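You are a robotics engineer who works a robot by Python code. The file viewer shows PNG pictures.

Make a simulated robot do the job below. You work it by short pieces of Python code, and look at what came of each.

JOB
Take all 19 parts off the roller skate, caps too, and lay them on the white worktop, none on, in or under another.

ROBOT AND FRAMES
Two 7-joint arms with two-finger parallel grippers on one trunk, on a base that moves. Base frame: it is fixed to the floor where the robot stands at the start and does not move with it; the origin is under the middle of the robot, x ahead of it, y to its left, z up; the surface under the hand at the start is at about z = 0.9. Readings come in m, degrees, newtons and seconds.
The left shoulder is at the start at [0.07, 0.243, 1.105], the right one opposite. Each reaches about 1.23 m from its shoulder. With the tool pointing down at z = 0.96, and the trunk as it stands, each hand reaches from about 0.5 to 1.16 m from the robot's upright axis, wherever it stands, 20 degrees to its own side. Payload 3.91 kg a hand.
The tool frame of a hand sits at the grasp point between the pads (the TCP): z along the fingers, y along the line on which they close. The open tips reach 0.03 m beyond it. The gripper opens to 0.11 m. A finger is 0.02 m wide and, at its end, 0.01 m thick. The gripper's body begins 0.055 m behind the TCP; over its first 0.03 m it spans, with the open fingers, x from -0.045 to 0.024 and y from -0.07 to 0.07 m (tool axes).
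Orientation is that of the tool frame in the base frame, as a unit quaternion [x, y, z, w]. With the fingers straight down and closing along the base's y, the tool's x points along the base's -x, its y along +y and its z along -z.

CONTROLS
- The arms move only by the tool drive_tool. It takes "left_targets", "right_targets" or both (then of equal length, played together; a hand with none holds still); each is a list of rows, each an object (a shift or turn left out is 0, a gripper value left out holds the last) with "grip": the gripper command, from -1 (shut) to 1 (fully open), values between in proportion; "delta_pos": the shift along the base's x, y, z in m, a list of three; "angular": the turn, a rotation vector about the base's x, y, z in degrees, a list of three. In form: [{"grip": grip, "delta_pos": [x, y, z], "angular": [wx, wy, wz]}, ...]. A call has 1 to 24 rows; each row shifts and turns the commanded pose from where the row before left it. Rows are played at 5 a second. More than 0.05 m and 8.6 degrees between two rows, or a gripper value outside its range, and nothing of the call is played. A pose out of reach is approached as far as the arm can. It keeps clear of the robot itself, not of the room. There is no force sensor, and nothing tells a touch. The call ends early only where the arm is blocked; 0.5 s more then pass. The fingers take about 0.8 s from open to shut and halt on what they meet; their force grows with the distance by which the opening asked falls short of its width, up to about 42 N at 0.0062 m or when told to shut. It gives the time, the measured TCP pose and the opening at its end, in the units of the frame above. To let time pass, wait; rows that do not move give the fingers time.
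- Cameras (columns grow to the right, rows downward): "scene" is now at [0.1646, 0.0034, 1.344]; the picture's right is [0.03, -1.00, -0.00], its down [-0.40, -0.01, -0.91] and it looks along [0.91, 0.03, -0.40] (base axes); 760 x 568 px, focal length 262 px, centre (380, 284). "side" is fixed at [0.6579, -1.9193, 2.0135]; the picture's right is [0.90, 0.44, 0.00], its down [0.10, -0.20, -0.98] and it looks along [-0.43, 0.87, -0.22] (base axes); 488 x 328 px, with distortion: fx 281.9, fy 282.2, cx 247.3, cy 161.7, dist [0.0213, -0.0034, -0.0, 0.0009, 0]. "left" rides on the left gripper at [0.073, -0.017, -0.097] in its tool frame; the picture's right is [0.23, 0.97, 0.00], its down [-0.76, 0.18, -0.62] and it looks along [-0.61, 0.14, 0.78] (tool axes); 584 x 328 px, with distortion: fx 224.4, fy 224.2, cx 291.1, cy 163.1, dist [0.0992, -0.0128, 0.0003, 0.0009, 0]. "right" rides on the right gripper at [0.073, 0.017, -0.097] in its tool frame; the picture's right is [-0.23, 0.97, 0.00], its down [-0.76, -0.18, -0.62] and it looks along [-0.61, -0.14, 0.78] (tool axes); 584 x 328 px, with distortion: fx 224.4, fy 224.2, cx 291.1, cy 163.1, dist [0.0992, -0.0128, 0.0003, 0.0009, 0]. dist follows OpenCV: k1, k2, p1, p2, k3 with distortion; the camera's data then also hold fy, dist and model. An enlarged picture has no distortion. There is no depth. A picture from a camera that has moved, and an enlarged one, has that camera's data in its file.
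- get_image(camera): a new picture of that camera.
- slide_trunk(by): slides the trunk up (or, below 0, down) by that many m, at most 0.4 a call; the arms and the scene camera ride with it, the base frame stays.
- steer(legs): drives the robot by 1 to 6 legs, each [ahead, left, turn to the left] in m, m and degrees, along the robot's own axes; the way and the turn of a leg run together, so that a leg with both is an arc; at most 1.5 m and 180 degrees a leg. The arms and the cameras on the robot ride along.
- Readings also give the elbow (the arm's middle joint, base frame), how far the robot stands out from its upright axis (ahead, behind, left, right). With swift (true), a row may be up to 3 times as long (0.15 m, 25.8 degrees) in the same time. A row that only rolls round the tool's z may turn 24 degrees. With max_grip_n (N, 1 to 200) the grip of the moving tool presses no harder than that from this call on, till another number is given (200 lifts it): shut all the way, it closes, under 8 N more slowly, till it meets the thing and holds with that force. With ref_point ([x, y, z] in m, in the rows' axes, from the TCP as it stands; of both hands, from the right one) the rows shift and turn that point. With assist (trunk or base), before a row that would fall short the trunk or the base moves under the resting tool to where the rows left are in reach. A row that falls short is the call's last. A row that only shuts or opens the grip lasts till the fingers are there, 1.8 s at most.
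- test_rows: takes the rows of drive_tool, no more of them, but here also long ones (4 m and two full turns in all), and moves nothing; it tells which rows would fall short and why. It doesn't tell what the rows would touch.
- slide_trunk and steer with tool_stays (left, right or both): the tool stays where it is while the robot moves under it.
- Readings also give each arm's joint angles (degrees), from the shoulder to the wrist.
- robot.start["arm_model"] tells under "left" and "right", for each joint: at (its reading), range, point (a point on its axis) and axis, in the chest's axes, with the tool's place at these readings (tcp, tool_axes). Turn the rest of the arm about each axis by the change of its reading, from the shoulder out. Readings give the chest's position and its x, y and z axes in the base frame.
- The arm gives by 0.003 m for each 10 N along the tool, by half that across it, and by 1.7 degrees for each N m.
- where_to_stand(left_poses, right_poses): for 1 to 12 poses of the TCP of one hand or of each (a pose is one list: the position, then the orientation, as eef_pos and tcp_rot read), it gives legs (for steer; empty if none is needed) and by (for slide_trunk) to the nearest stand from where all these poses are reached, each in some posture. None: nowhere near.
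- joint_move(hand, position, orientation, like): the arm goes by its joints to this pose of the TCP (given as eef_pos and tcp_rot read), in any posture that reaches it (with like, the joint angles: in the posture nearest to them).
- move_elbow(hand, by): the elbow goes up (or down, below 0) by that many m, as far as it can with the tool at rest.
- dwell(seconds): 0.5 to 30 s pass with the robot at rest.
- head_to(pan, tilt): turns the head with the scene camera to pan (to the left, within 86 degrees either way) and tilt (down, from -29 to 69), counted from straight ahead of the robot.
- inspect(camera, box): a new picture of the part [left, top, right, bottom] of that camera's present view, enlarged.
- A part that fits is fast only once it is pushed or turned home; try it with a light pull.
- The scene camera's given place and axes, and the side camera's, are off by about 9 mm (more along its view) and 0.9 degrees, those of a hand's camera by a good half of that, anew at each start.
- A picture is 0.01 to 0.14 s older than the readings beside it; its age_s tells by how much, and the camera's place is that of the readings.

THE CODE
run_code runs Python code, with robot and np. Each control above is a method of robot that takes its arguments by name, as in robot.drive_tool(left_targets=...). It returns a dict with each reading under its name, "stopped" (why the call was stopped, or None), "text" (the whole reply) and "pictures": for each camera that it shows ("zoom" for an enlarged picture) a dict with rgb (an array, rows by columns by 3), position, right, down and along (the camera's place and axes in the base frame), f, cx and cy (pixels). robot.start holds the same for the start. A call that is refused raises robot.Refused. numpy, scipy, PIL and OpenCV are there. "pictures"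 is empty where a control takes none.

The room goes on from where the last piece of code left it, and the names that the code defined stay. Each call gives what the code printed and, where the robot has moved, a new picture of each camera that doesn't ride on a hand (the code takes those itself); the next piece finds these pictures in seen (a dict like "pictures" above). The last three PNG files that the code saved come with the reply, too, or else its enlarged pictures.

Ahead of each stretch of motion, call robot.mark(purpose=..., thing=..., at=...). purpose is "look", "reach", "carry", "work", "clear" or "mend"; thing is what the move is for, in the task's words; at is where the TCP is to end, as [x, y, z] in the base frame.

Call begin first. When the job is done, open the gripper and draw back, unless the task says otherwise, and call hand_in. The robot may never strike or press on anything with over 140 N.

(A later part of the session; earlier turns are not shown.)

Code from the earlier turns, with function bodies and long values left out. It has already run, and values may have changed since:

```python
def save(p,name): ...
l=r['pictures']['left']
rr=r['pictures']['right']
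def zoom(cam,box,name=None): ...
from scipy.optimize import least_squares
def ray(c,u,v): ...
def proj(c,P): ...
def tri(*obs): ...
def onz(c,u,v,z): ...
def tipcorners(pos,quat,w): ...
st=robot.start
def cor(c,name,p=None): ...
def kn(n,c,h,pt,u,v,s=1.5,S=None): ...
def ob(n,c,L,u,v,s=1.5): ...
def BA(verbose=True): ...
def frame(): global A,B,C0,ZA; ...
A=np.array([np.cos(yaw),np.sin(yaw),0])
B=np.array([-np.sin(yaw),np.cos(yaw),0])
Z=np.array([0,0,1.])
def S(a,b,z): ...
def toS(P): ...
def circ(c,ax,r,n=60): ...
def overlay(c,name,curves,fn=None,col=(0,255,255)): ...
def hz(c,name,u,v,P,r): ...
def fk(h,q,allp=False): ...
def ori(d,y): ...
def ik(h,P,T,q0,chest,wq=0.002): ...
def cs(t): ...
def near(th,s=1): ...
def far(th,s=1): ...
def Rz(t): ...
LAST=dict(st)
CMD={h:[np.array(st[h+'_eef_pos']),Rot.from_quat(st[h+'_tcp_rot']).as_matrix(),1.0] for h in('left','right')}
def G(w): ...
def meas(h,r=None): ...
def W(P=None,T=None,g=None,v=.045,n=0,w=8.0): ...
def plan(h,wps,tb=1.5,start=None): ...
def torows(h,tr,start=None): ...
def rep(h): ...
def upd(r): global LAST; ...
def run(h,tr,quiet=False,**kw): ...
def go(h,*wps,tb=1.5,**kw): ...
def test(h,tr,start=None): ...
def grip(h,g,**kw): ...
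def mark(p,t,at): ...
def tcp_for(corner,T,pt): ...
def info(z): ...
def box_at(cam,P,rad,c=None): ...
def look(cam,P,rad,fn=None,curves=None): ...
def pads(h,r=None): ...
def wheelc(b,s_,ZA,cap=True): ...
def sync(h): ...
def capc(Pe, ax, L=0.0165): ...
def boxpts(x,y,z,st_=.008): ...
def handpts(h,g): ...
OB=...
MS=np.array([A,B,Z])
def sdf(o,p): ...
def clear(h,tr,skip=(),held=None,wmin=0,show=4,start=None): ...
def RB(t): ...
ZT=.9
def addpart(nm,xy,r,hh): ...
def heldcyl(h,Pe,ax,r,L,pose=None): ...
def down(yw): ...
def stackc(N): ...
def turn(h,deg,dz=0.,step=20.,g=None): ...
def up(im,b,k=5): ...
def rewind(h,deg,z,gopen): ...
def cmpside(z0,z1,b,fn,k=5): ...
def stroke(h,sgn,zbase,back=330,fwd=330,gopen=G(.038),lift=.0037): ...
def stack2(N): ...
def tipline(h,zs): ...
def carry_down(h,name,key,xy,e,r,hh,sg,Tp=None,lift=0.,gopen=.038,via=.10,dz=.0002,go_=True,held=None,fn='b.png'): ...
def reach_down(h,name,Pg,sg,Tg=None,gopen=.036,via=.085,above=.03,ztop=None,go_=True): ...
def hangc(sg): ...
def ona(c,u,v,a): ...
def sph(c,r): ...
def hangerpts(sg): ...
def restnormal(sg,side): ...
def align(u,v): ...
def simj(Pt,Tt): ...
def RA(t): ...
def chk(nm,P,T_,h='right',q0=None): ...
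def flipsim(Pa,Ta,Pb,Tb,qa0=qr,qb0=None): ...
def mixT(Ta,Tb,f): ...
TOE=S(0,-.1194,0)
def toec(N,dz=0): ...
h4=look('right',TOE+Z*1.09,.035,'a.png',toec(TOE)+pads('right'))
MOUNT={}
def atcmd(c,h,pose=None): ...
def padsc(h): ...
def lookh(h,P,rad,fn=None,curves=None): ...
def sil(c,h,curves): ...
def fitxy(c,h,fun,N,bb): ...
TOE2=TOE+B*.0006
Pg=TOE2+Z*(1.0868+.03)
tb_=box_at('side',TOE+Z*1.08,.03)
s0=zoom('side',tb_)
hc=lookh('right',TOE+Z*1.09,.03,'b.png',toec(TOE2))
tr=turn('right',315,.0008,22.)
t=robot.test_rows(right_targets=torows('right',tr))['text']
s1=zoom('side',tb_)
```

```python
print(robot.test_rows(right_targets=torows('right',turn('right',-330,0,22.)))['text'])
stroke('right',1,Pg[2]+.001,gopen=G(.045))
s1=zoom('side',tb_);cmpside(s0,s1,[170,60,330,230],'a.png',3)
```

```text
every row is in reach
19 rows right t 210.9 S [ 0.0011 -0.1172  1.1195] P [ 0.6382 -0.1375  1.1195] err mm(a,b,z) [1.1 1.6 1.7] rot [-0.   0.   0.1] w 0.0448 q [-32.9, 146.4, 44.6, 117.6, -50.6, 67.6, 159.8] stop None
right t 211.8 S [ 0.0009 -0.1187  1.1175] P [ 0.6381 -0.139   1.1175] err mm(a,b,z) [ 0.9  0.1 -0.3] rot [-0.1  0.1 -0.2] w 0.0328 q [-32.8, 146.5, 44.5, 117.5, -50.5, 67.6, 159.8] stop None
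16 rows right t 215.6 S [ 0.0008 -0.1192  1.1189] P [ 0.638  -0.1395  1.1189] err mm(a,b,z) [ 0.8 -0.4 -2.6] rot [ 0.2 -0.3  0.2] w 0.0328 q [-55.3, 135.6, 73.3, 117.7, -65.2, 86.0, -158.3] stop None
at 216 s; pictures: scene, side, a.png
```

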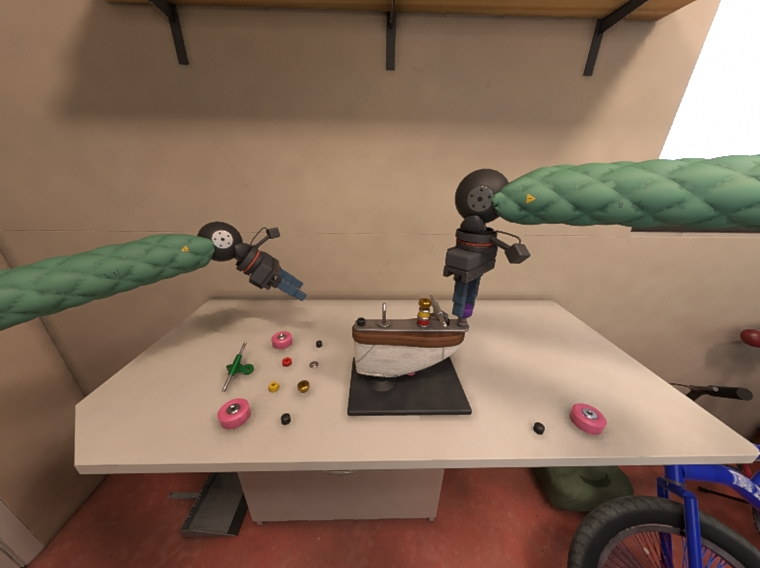

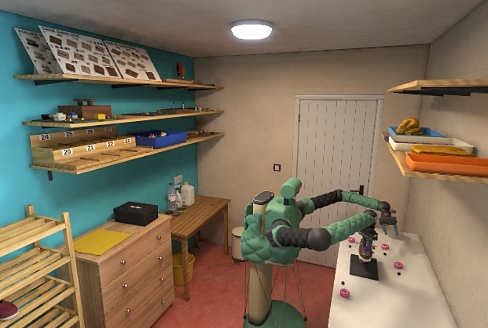

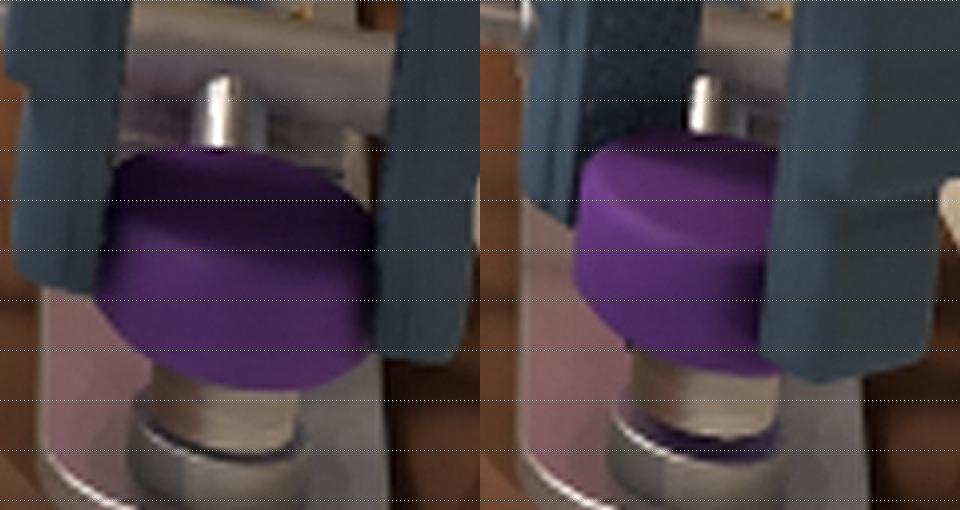

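```python
def purple_bottom(z):
    im=z['rgb'].astype(float)[:,228:246].mean(1);m=(im[:,2]-im[:,1]>22)&(im[:,0]-im[:,1]>10)
    idx=np.where(m[80:260])[0]+80;runs=np.split(idx,np.where(np.diff(idx)>3)[0]+1);rn=max(runs,key=len);return rn[-1]
b0=purple_bottom(s0);pm=s0['f']/2.03/1000*.9;print(b0,purple_bottom(s1),pm)
rise=2.24
for k in range(2):
    stroke('right',1,Pg[2]+rise/1000-.0002,gopen=G(.045))
    rise+=1.146
    s1=zoom('side',tb_);m=(b0-purple_bottom(s1))/pm;e=(meas('right')[0]-CMD['right'][0])[2]*1000
    print('expected',rise,'seen',m,'lag',e)
    if m>rise+1.0 or e>-1.0: break
cmpside(s0,s1,[170,60,330,230],'a.png',3)
sb=look('scene',TOE+Z*1.08+B*.015,.035,'b.png')
```

```text
186 180 1.9766748768472908
19 rows right t 220.0 S [ 0.0003 -0.1189  1.1193] P [ 0.6375 -0.1392  1.1193] err mm(a,b,z) [ 0.3 -0.1  0.5] rot [-0.1  0.1 -0.2] w 0.0446 q [-32.8, 146.4, 44.7, 117.4, -50.4, 67.6, 159.8] stop None
right t 220.7 S [ 0.0007 -0.1187  1.1191] P [ 0.6379 -0.139   1.1191] err mm(a,b,z) [0.7 0.1 0.3] rot [-0.1  0.2  0.3] w 0.0323 q [-32.8, 146.4, 44.7, 117.5, -50.4, 67.7, 159.4] stop None
16 rows right t 224.5 S [ 0.0025 -0.1194  1.1213] P [ 0.6397 -0.1396  1.1213] err mm(a,b,z) [ 2.5 -0.6 -1.2] rot [ 0.2 -0.1  0.1] w 0.0325 q [-55.4, 135.6, 73.6, 117.6, -65.1, 86.3, -158.3] stop None
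expected 3.386 seen 4.047200727698653 lag -1.2400000000001299
19 rows right t 228.8 S [ 0.0005 -0.1181  1.1216] P [ 0.6376 -0.1384  1.1216] err mm(a,b,z) [0.5 0.7 1.6] rot [ 0.1  0.1 -0.2] w 0.0453 q [-32.7, 146.5, 44.6, 117.4, -50.2, 67.7, 159.7] stop None
right t 229.8 S [ 0.0005 -0.1182  1.1212] P [ 0.6377 -0.1385  1.1212] err mm(a,b,z) [0.5 0.6 1.2] rot [-0.   0.  -0.2] w 0.0326 q [-32.5, 146.6, 44.5, 117.5, -50.2, 67.7, 159.7] stop None
16 rows right t 233.6 S [ 0.0011 -0.1196  1.1225] P [ 0.6384 -0.1399  1.1225] err mm(a,b,z) [ 1.1 -0.8 -1.2] rot [ 0.2 -0.2  0.2] w 0.0326 q [-55.2, 135.7, 73.6, 117.5, -64.9, 86.4, -158.4] stop None
expected 4.532 seen 5.564901000585647 lag -1.1859999999999093
at 234 s; pictures: scene, side, a.png, b.png
```

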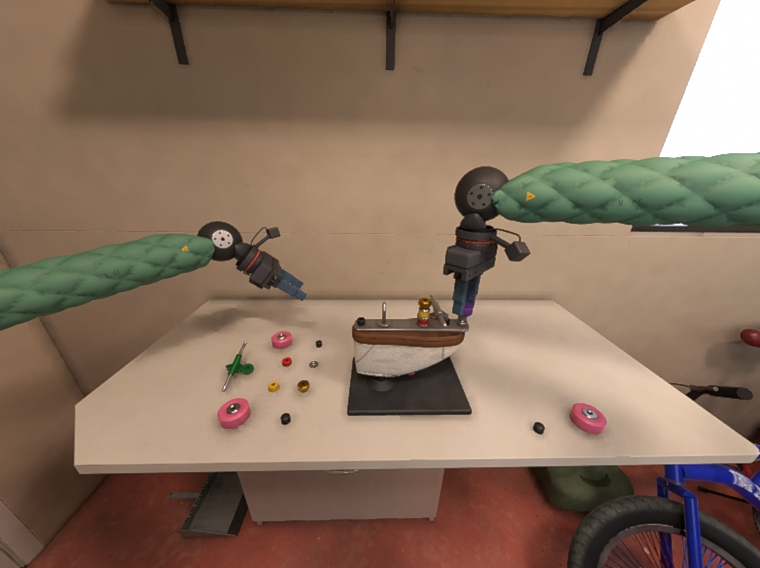

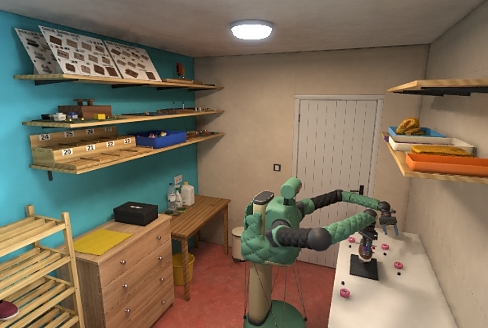

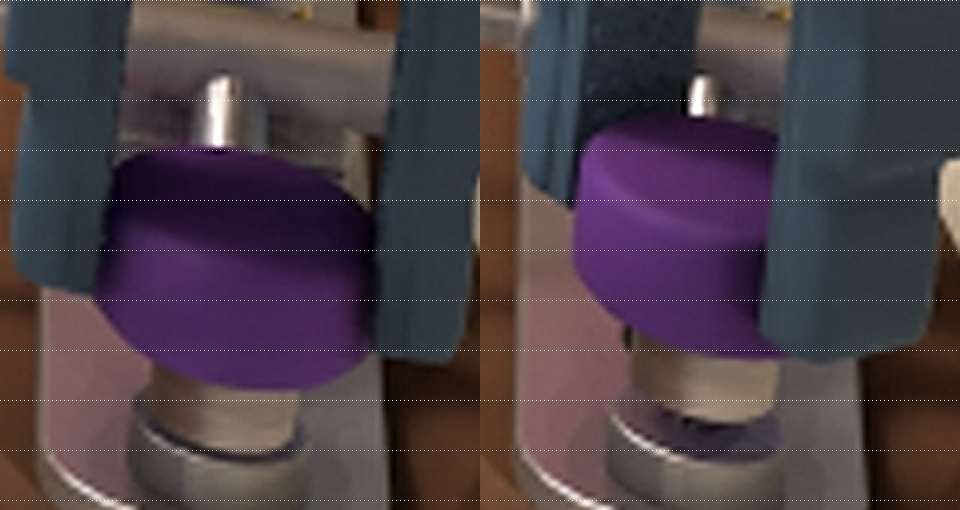

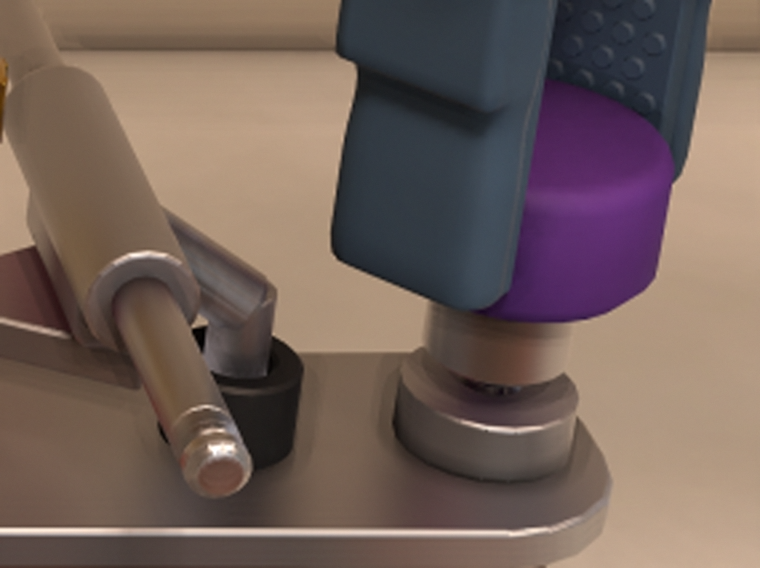

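```python
stroke('right',1,Pg[2]+rise/1000-.0002,gopen=G(.045))
s1=zoom('side',tb_);print((b0-purple_bottom(s1))/2.25,'if engaged',rise+1.146,'if free',rise+3.7)
cmpside(s0,s1,[170,60,330,230],'a.png',3)
sb=look('scene',TOE+Z*1.08+B*.015,.035,'b.png')
```

```text
19 rows right t 238.1 S [ 0.0016 -0.1189  1.123 ] P [ 0.6388 -0.1391  1.123 ] err mm(a,b,z) [ 1.6 -0.1  1.9] rot [-0.   0.  -0.1] w 0.0459 q [-32.7, 146.4, 44.7, 117.4, -50.3, 67.7, 159.8] stop None
right t 239.0 S [-0.0009 -0.1184  1.1241] P [ 0.6363 -0.1388  1.1241] err mm(a,b,z) [-0.9  0.4  3. ] rot [0.  0.2 0.1] w 0.0324 q [-32.6, 146.5, 44.7, 117.4, -50.3, 67.8, 159.5] stop None
16 rows right t 242.8 S [ 0.0009 -0.1198  1.1267] P [ 0.6382 -0.1401  1.1267] err mm(a,b,z) [ 0.9 -1.   1.9] rot [-0.1 -0.2  0. ] w 0.0324 q [-55.2, 135.7, 73.8, 117.4, -64.9, 86.8, -158.3] stop None
8.88888888888889 if engaged 5.678 if free 8.232
at 243 s; pictures: scene, side, a.png, b.png
```

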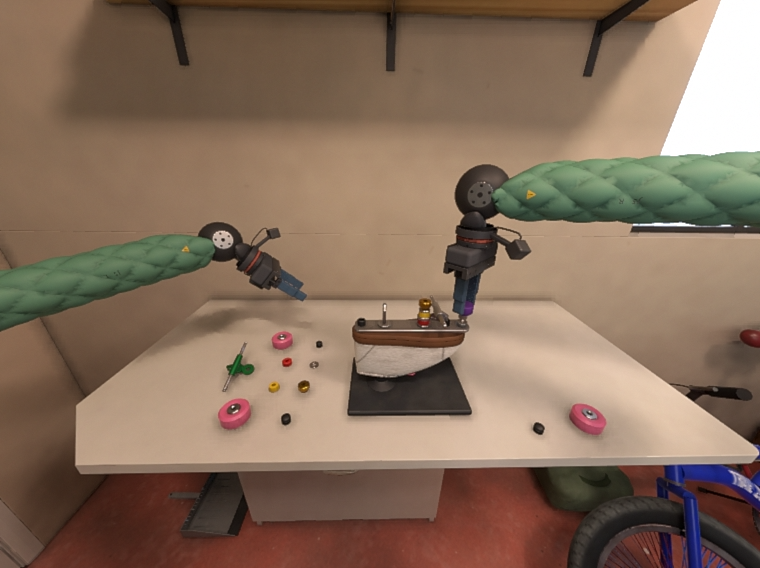

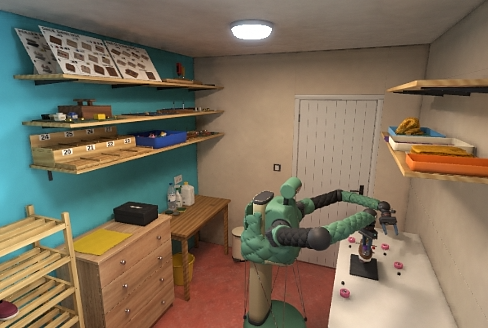

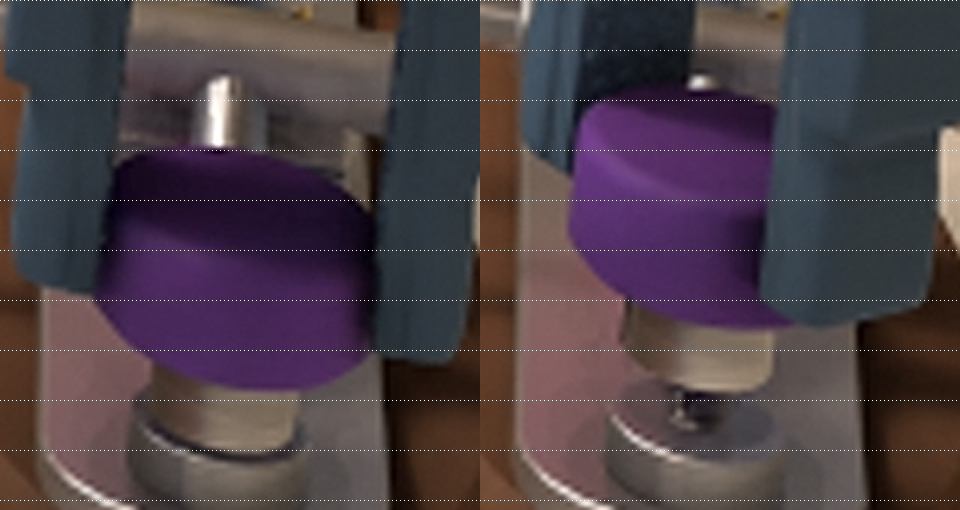

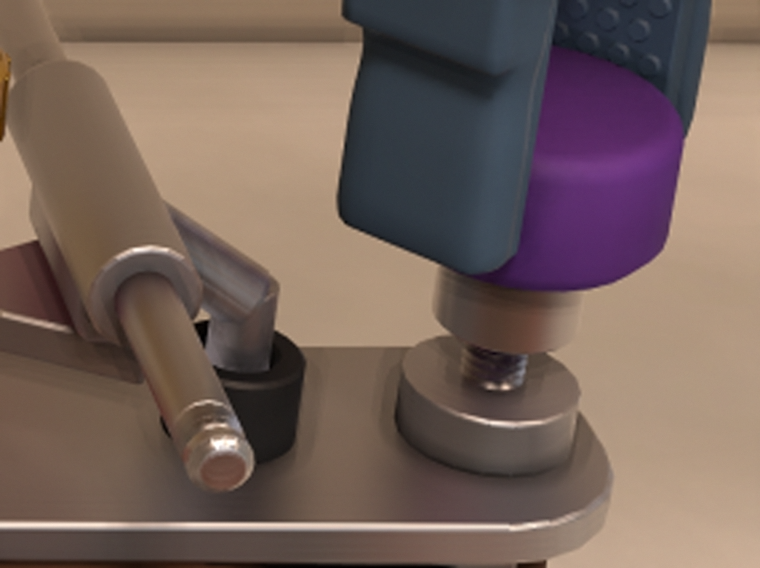

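```python
mark('carry','toe stop',[.76,-.26,.95])
P,T,_=CMD['right']
go('right',W(P+Z*.018,v=.009),tb=1)
sb=look('scene',TOE+Z*1.095+B*.015,.035,'b.png')
sd=look('side',TOE+Z*1.095,.03,'a.png')
```

```text
3 rows right t 243.8 S [ 0.0004 -0.1193  1.1469] P [ 0.6376 -0.1396  1.1469] err mm(a,b,z) [ 0.4 -0.5  4.1] rot [-0.2 -0.1 -0.1] w 0.0324 q [-54.0, 135.9, 74.2, 116.5, -63.4, 87.9, -158.6] stop None
at 244 s; pictures: scene, side, b.png, a.png
```

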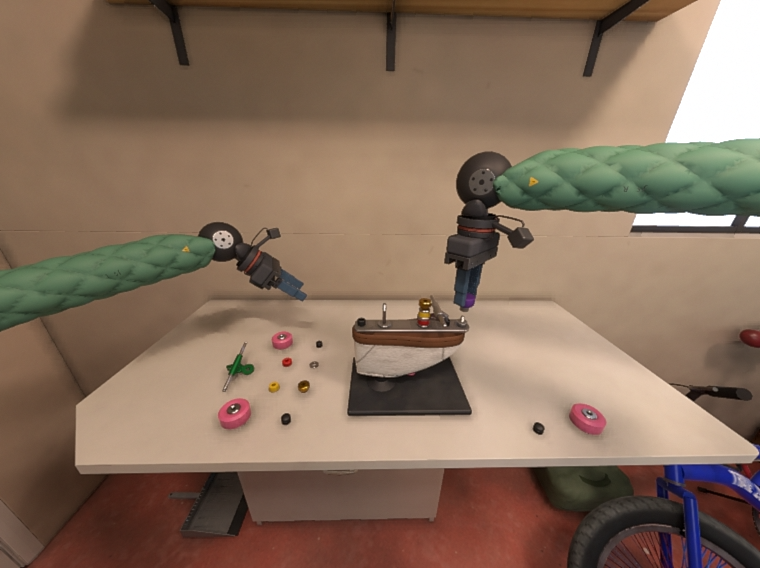

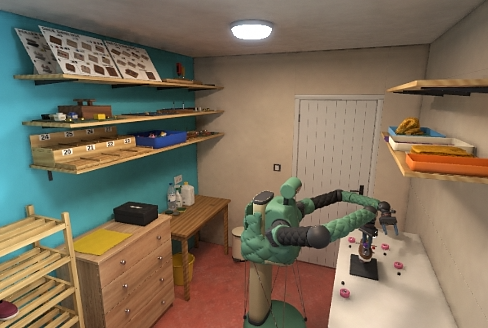

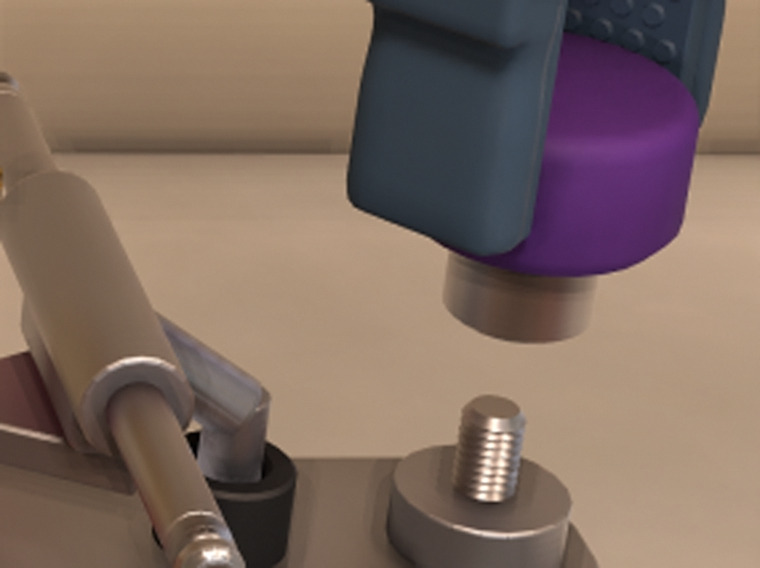

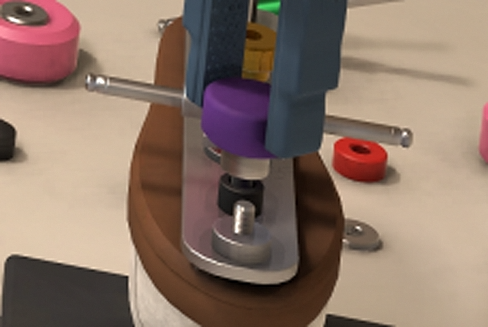

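```python
def big(z,name,curves,b,k=4,fn='a.png'):
    d=dict(z);d['rgb']=up(z['rgb'],b,k);d['f']=z['f']*k;d['cx']=(z['cx']-b[0]+.5)*k-.5;d['cy']=(z['cy']-b[1]+.5)*k-.5
    return overlay(d,name,curves,fn)
def tipbox(h,pose=None):
    P,T,_=pose or CMD[h];w=LAST[h+'_gripper_width']/2+.001
    return [np.array([P+T@np.array([x,s_*(w+t),.0295]) for x,t in[(-.0095,0),(.0095,0),(.0095,.009),(-.0095,.009),(-.0095,0)]]) for s_ in(1,-1)]
lift=CMD['right'][0][2]-Pg[2];print('cmd lift',lift)
big(sd,'side',tipbox('right')+[circ(TOE+Z*z,Z,r) for z,r in((1.068,.0115),(1.0605,.0115),(1.068+lift+.002,.0092))],[170,70,340,270])
print(hz(sd,'side',246,178,TOE,.0092),hz(sd,'side',238,252,TOE,.0115))
```

```text
cmd lift 0.026032000000000055
1.0965626476311523 1.0653323717673227
at 244 s; pictures: a.png
```

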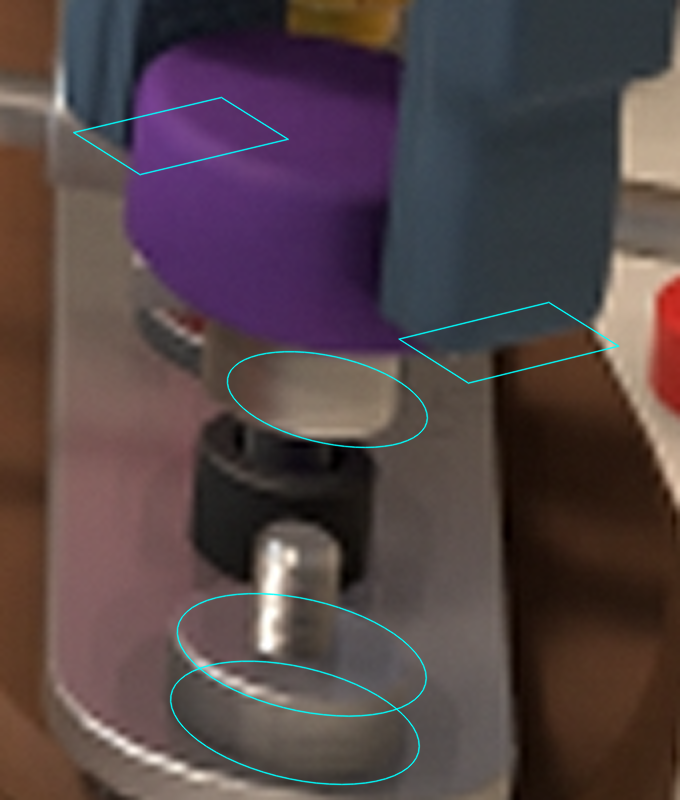

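```python
CMD['right'][0]=CMD['right'][0]+Z*.0023
OB['toe']=('cyl',(0,-.1194,1.069),2,.0115,.009)
P,T,_=CMD['right'];e=P[2]-1.0964;print(e)
held=heldcyl('right',P-Z*e,Z,.0177,.030);spot=np.array([.76,-.26,ZT-.0003]);Pp=spot+Z*e;Tp=down(-110)
tr=plan('right',[W(P-B*.08+A*.04,down(-10),w=18),W(Pp+Z*.035,Tp,w=18),W(Pp,v=.011)])
clear('right',tr,held=held,wmin=.035,show=6)
t=robot.test_rows(right_targets=torows('right',tr))['text'];print(t);assert t=='every row is in reach'
mark('carry','toe stop',Pp);run('right',tr)
sd=look('side',spot+Z*.015,.03,'a.png');sb=look('scene',spot+Z*.015,.035,'b.png')
```

```text
0.048732
clear: [(('table', 'held'), np.float64(-0.3), 13), (('toe', 'held'), np.float64(18.4), 0), (('table', 'fing'), np.float64(18.4), 13), (('knee', 'held'), np.float64(20.3), 0), (('hangerF', 'fing'), np.float64(29.7), 0), (('knee', 'fing'), np.float64(31.4), 0)]
every row is in reach
Traceback (most recent call last):
  File "code87", line 8, in <module>
    mark('carry','toe stop',Pp);run('right',tr)
                                ~~~^^^^^^^^^^^^
  File "code15", line 35, in run
    r=robot.drive_tool(**{h+'_targets':rows[i:i+sz]},**kw);upd(r)
Refused: row 2 steps farther than a row can; nothing moved
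at 244 s; pictures: scene, side
```

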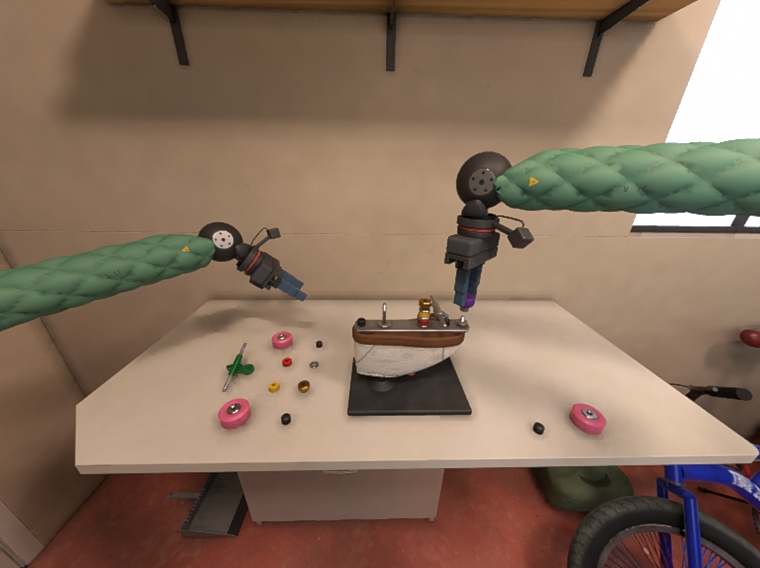

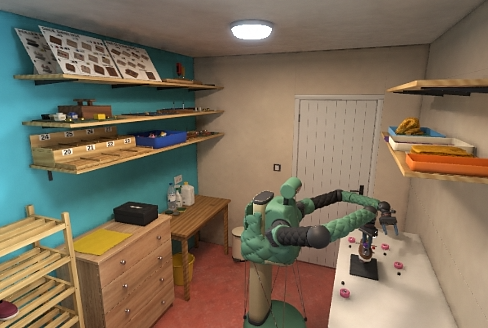

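```python
Tp=down(-30)
tr=plan('right',[W(P-B*.08+A*.04,down(20)),W(Pp+Z*.035,Tp),W(Pp,v=.011)])
clear('right',tr,held=held,wmin=.035,show=6)
t=robot.test_rows(right_targets=torows('right',tr))['text'];print(t);assert t=='every row is in reach'
mark('carry','toe stop',Pp);run('right',tr)
sd=look('side',spot+Z*.015,.03,'a.png');sb=look('scene',spot+Z*.015,.035,'b.png')
```

```text
clear: [(('table', 'held'), np.float64(-0.3), 13), (('toe', 'held'), np.float64(18.4), 0), (('table', 'fing'), np.float64(18.4), 13), (('knee', 'held'), np.float64(20.6), 0), (('hangerF', 'fing'), np.float64(30.2), 0), (('knee', 'fing'), np.float64(31.7), 0)]
every row is in reach
14 rows right t 247.0 S [ 0.1141 -0.2479  0.9506] P [ 0.7602 -0.2598  0.9506] err mm(a,b,z) [0.2 0.2 2.2] rot [-0.1 -0.1  0.1] w 0.0324 q [-56.7, 135.3, 49.8, 106.7, -71.7, 69.4, -103.6] stop None
at 247 s; pictures: scene, side, a.png, b.png
```

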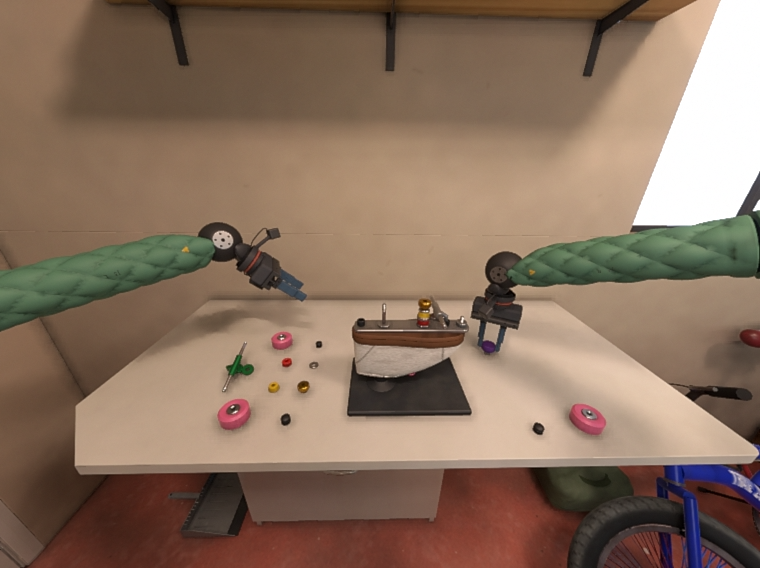

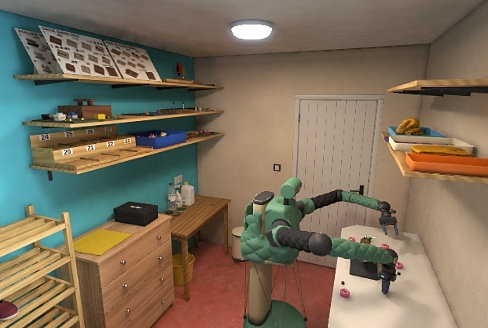

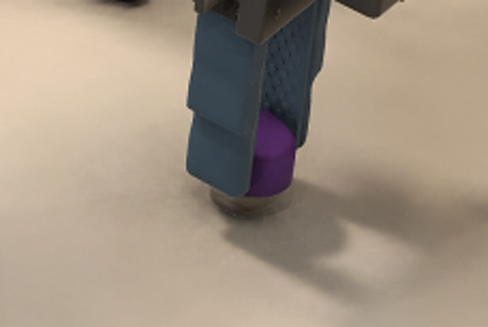

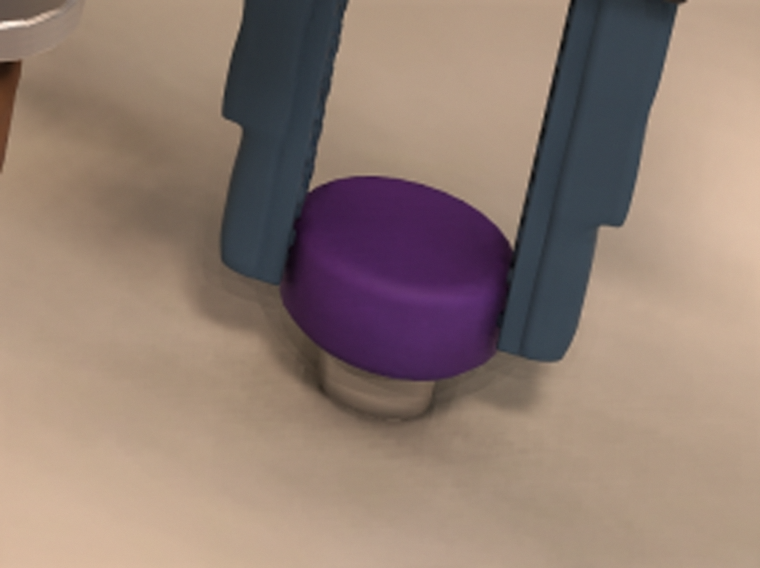

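```python
bx=box_at('side',spot+Z*.015,.03);s0=zoom('side',bx)
mark('clear','toe stop',Pp+Z*.05);grip('right',G(.048))
s1=zoom('side',bx);cmpside(s0,s1,[170,80,330,250],'a.png',3)
addpart('toe',spot,.0177,.030)
NF=S(0,-.0398,0)
Pg=NF+Z*(1.1038+.03);Ppre=Pg+Z*.025;YW=-272
P,T,g=CMD['right'];p1=P+Z*.05;p3=Ppre+Z*.012-B*.06
tr=plan('right',[W(p1,v=.028),W(S(.06,-.20,1.12),down(-140),w=21),W(p3,down(-235),w=21),W(Ppre+Z*.012,down(YW),G(.040),w=18,v=.035),W(Ppre,v=.012)])
clear('right',tr,show=6)
print(robot.test_rows(right_targets=torows('right',tr)[:24])['text'],len(tr))
print(robot.test_rows(right_targets=[dict(delta_pos=list(map(float,Z*.2)),angular=[0,0,(YW+30)/2]),dict(delta_pos=list(map(float,Pg-P-Z*.2)),angular=[0,0,(YW+30)/2]),dict(angular=[0,0,160.]),dict(angular=[0,0,160.]),dict(angular=[0,0,-160.]),dict(angular=[0,0,-160.])])['text'])
```

```text
right t 247.5 S [ 0.1139 -0.2487  0.9481] P [ 0.7601 -0.2606  0.9481] err mm(a,b,z) [ 0.1 -0.6 -0.3] rot [-0.1 -0.1  0.1] w 0.0483 q [-56.8, 135.4, 49.8, 106.7, -71.7, 69.3, -103.6] stop None
clear: [(('t_toe', 'fing'), np.float64(6.3), 0), (('stackF', 'fing'), np.float64(15.3), 16), (('table', 'fing'), np.float64(23.0), 0), (('hangerF', 'fing'), np.float64(31.1), 16), (('toe', 'fing'), np.float64(34.5), 9), (('axleF', 'fing'), np.float64(35.1), 16)]
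every row is in reach 17
every row is in reach
at 248 s; pictures: scene, side, a.png
```

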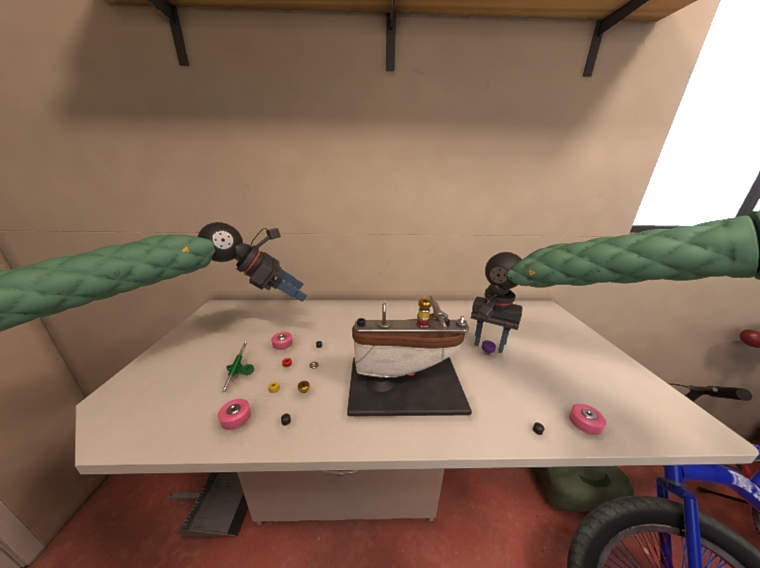

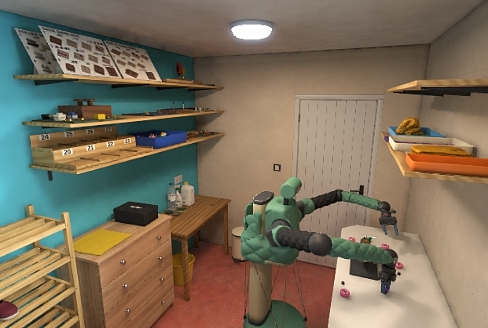

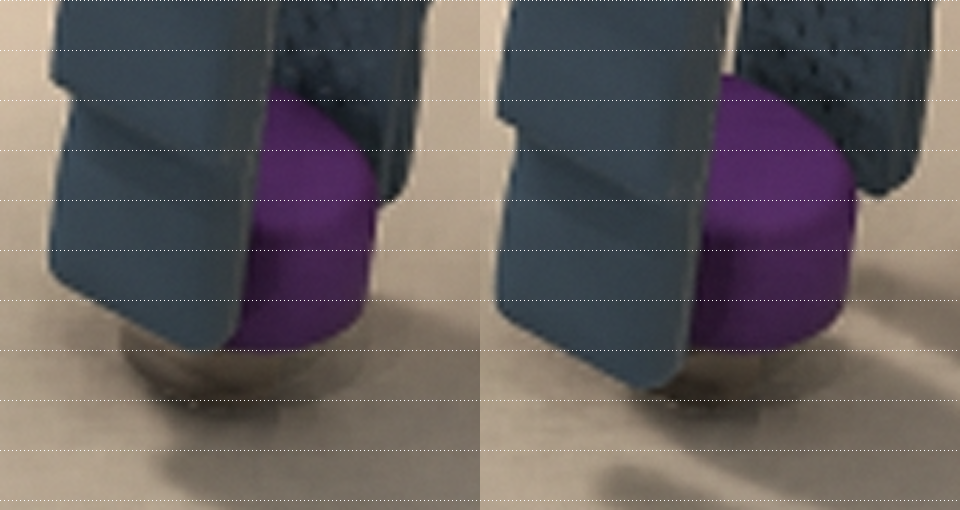

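```python
mark('reach','front kingpin nut',Pg)
run('right',tr,swift=True)
def nutc(N): return stackc(N)[:3]
hc=lookh('right',NF+Z*1.10,.03,'a.png',stackc(NF));save(hc,'b.png')
sd=look('side',NF+Z*1.115,.03);big(sd,'side',tipbox('right')+nutc(NF),[170,60,340,260],4,'c.png');
```

```text
17 rows right t 251.8 S [ 0.0008 -0.0402  1.1586] P [ 0.6324 -0.0607  1.1586] err mm(a,b,z) [ 0.8 -0.4 -0.2] rot [-0.   0.3 -0.2] w 0.0404 q [-45.7, 146.2, 66.1, 113.8, -55.8, 79.7, 157.2] stop None
at 252 s; pictures: scene, side, a.png, b.png, c.png
```

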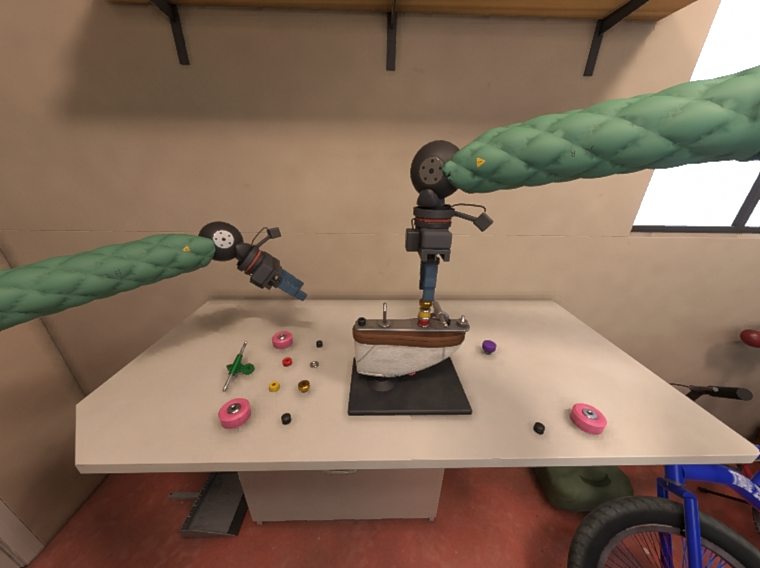

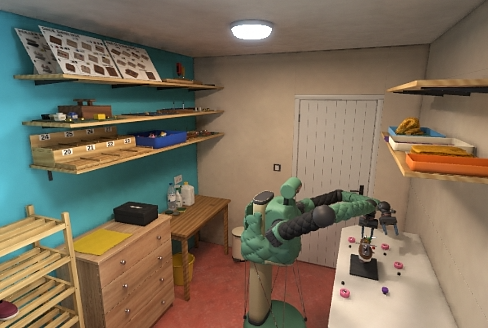

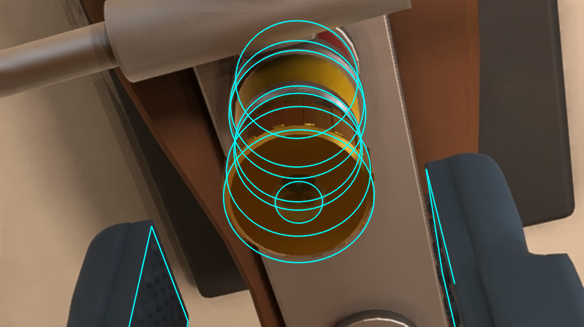

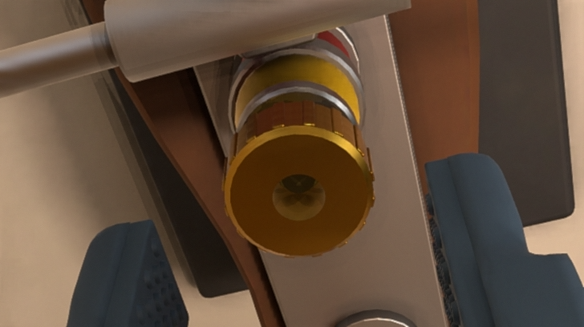

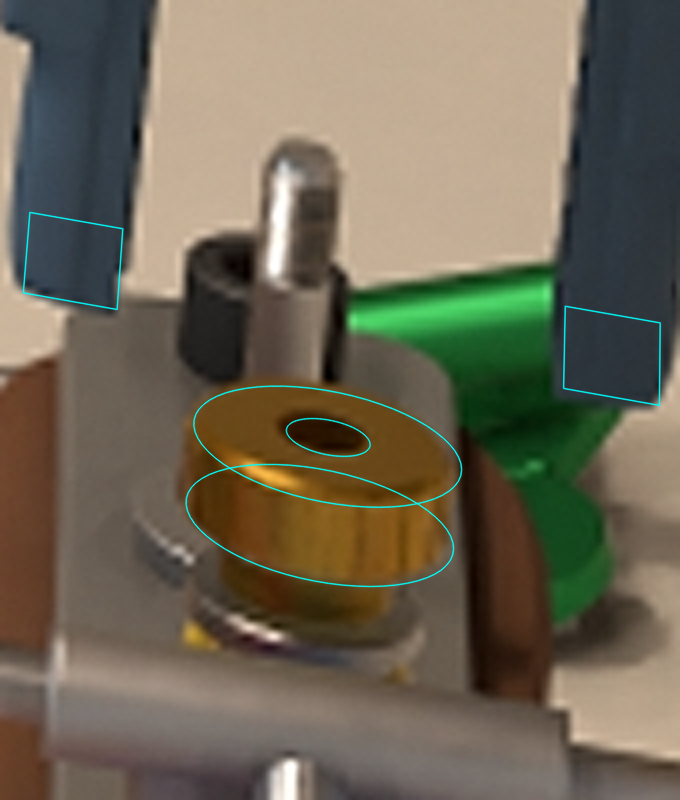

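```python
def handoff(hc,h,L,uv,sd,dside):
    P=CMD[h][0];tip=P-Z*.03
    def f(d):
        d=MS.T@d/1000
        return np.r_[(proj(cor(hc,h),L-d)[0]-uv)/1.5,((proj(cor(sd,'side'),tip+d)[0]-proj(cor(sd,'side'),tip)[0])-dside)/.7]
    Sx=least_squares(f,np.zeros(3));print('hand offset a,b,z',Sx.x,Sx.fun);return MS.T@Sx.x/1000
d=handoff(hc,'right',NF+Z*1.1147,[299,197],sd,np.array([6,9])/4)
CMD['right'][0]=CMD['right'][0]+d*.8
go('right',W(Pg,g=G(.038),v=.012),tb=1)
hc=lookh('right',NF+Z*1.105,.025,'a.png',nutc(NF))
sd=look('side',NF+Z*1.115,.03);big(sd,'side',tipbox('right')+nutc(NF),[170,60,340,260],4,'c.png');
```

```text
hand offset a,b,z [ 0.6733  1.9417 -1.8422] [ 0.2919 -0.0912 -0.3288  0.021 ]
3 rows right t 252.9 S [-0.0001 -0.0419  1.1357] P [ 0.6316 -0.0625  1.1357] err mm(a,b,z) [-0.1 -2.1  1.9] rot [-0.1  0.4  0. ] w 0.0382 q [-46.8, 146.1, 65.2, 115.1, -57.3, 78.2, 157.9] stop None
at 253 s; pictures: scene, side, a.png, c.png
```

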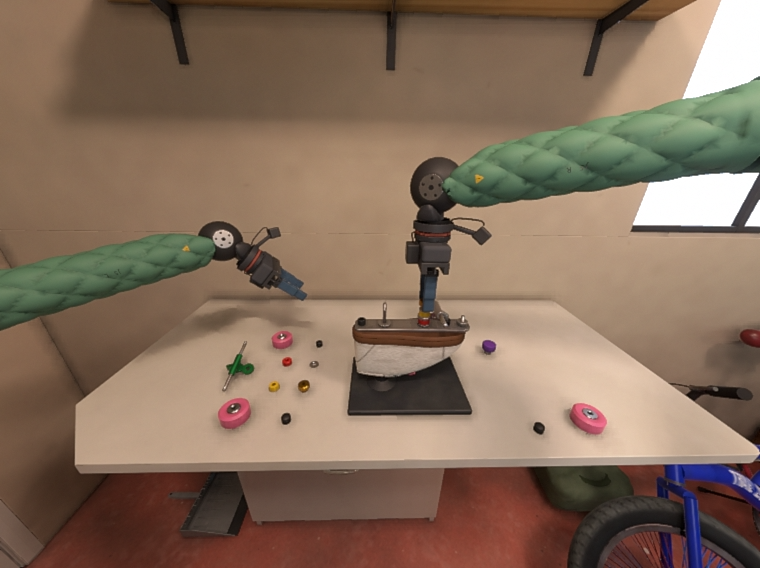

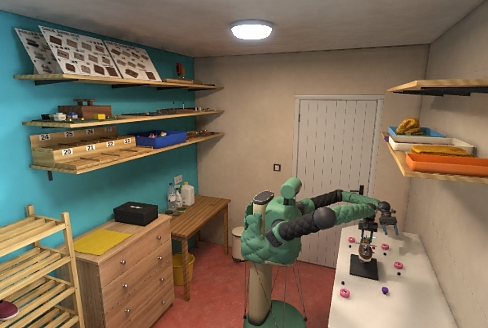

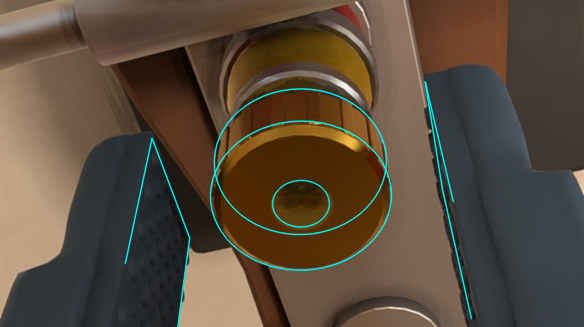

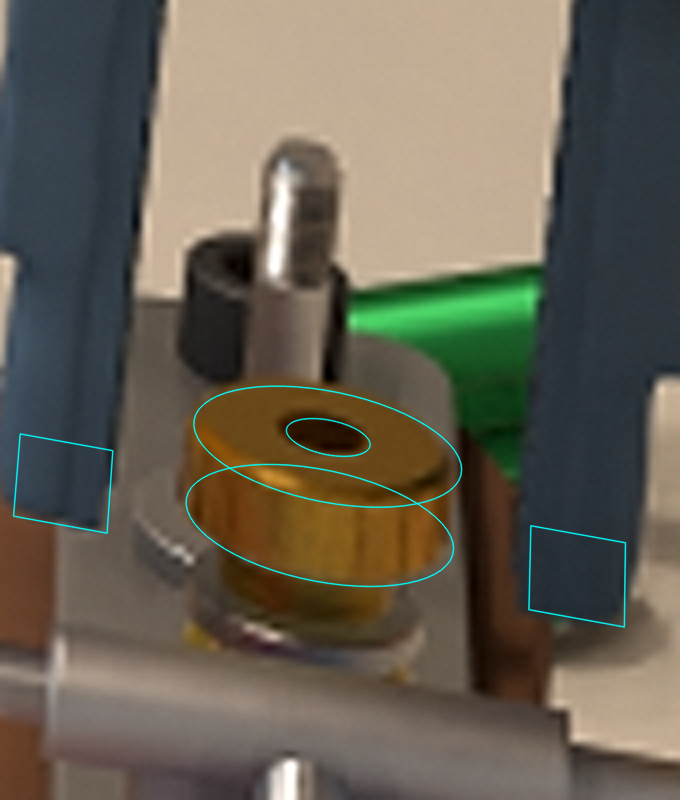

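```python
sb=look('scene',NF+Z*1.10,.035,'a.png',tipbox('right')+stackc(NF))
```

```text
at 253 s; pictures: a.png
```

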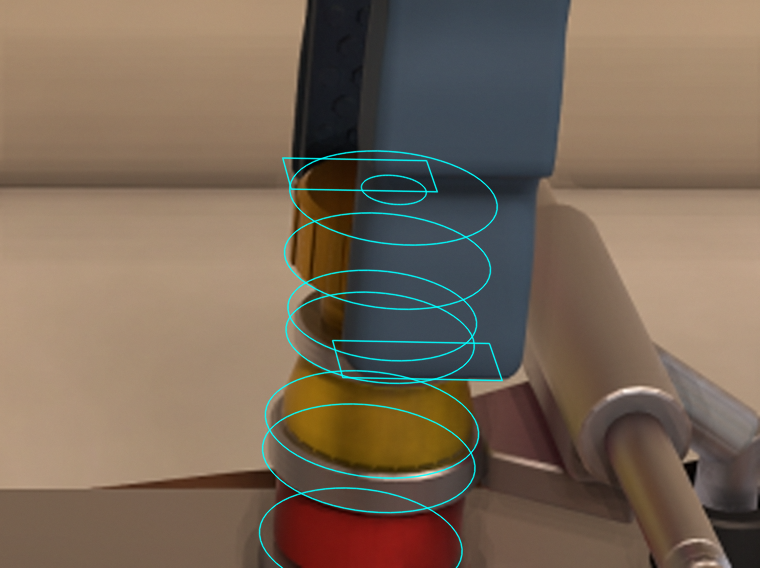

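```python
CMD['right'][0]=CMD['right'][0]-B*.0013+Z*.0011
run('right',[(Pg,CMD['right'][1],G(.034))])
grip('right',-1)
nb_=box_at('side',NF+Z*1.115,.03);s0=zoom('side',nb_)
mark('work','front kingpin nut',Pg+Z*.008)
tr=turn('right',320,.0012,22.);t=robot.test_rows(right_targets=torows('right',tr))['text'];print(t);assert t=='every row is in reach'
run('right',tr)
s1=zoom('side',nb_);cmpside(s0,s1,[190,110,320,260],'a.png',4)
```

```text
1 rows right t 253.5 S [ 0.001  -0.0401  1.1336] P [ 0.6326 -0.0606  1.1336] err mm(a,b,z) [ 1.  -0.3 -0.2] rot [-0.2 -0.2  0. ] w 0.0345 q [-46.7, 146.2, 65.1, 115.3, -57.7, 77.8, 158.2] stop None
right t 254.1 S [ 0.0012 -0.0402  1.1336] P [ 0.6328 -0.0607  1.1336] err mm(a,b,z) [ 1.2 -0.4 -0.2] rot [-0.3 -0.2  0. ] w 0.0237 q [-46.7, 146.4, 65.0, 115.2, -57.7, 77.8, 158.2] stop None
every row is in reach
16 rows right t 257.8 S [ 0.     -0.0412  1.1352] P [ 0.6317 -0.0618  1.1352] err mm(a,b,z) [ 0.  -1.4  0.2] rot [ 0.1 -0.2  0.1] w 0.0237 q [-56.8, 143.3, 77.2, 115.3, -63.5, 85.8, -157.5] stop None
at 258 s; pictures: scene, side, a.png
```

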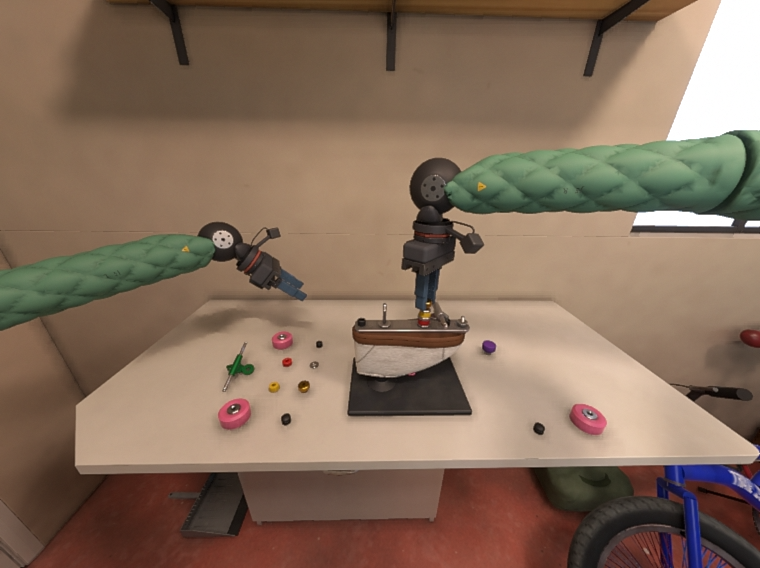

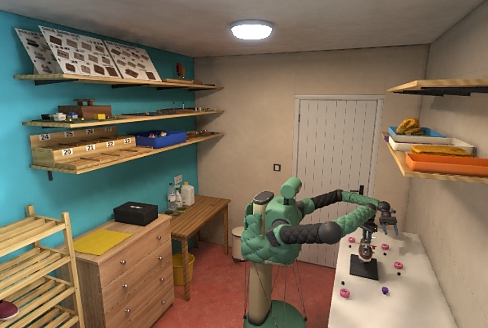

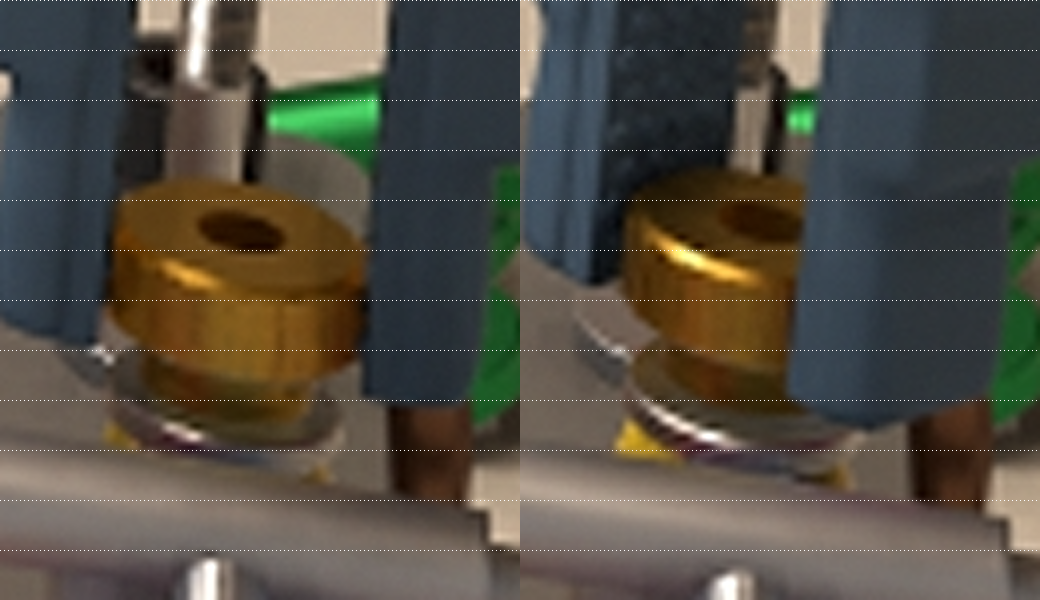

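```python
print(robot.test_rows(right_targets=torows('right',turn('right',-327,0,22.)))['text'])
rise=1.11
for k in range(3):
    stroke('right',1,Pg[2]+rise/1000,back=327,fwd=327,gopen=G(.038),lift=.0014)
    rise+=1.135
    if not .02<LAST['right_gripper_width']<.026: break
s1=zoom('side',nb_);cmpside(s0,s1,[190,110,320,260],'a.png',4)
sb=look('scene',NF+Z*1.10,.035,'b.png')
```

```text
every row is in reach
19 rows right t 262.1 S [ 0.001  -0.0401  1.1357] P [ 0.6326 -0.0606  1.1357] err mm(a,b,z) [ 1.  -0.3  0.8] rot [-0.  0. -0.] w 0.0378 q [-46.5, 146.4, 64.9, 115.1, -57.3, 77.6, 164.8] stop None
right t 262.9 S [ 0.0012 -0.0401  1.1354] P [ 0.6328 -0.0606  1.1354] err mm(a,b,z) [ 1.2 -0.3  0.5] rot [-0.1 -0.1 -0. ] w 0.0229 q [-46.4, 146.4, 64.8, 115.2, -57.3, 77.6, 164.8] stop None
16 rows right t 266.7 S [ 0.0018 -0.0399  1.1369] P [ 0.6334 -0.0603  1.1369] err mm(a,b,z) [ 1.8 -0.1  0.6] rot [-0.1 -0.2  0.4] w 0.0221 q [-56.4, 143.4, 77.1, 115.1, -63.2, 85.8, -157.8] stop None
19 rows right t 271.0 S [-0.0011 -0.0393  1.1374] P [ 0.6304 -0.0599  1.1374] err mm(a,b,z) [-1.1  0.5  1.4] rot [-0.1  0.2  0.1] w 0.038 q [-46.5, 146.3, 65.0, 115.1, -57.1, 77.8, 164.7] stop None
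right t 271.5 S [ 0.0009 -0.0407  1.1368] P [ 0.6325 -0.0612  1.1368] err mm(a,b,z) [ 0.9 -0.9  0.8] rot [-0.1  0.2 -0. ] w 0.0232 q [-46.5, 146.4, 64.9, 115.0, -57.1, 77.8, 164.7] stop None
16 rows right t 275.2 S [ 0.0005 -0.0406  1.1374] P [ 0.6321 -0.0611  1.1374] err mm(a,b,z) [ 0.5 -0.8 -0. ] rot [ 0.1 -0.2  0.2] w 0.0222 q [-56.8, 143.3, 77.3, 115.2, -63.5, 86.0, -157.5] stop None
19 rows right t 279.7 S [-0.0007 -0.0398  1.1375] P [ 0.6309 -0.0604  1.1375] err mm(a,b,z) [-0.7  0.   0.3] rot [ 0.1  0.2 -0.2] w 0.0382 q [-46.4, 146.3, 64.9, 115.0, -57.0, 77.7, 164.8] stop None
right t 280.4 S [-0.     -0.0408  1.1372] P [ 0.6316 -0.0614  1.1372] err mm(a,b,z) [-0. -1.  0.] rot [-0.1  0.1 -0.2] w 0.0235 q [-46.3, 146.3, 64.8, 115.0, -57.0, 77.7, 164.8] stop None
16 rows right t 284.1 S [-0.0025 -0.0406  1.1388] P [ 0.6291 -0.0613  1.1388] err mm(a,b,z) [-2.5 -0.8  0.2] rot [-0.4  0.1  0.2] w 0.0223 q [-56.4, 143.7, 77.1, 115.0, -63.0, 86.4, -157.7] stop None
at 284 s; pictures: scene, side, a.png, b.png
```

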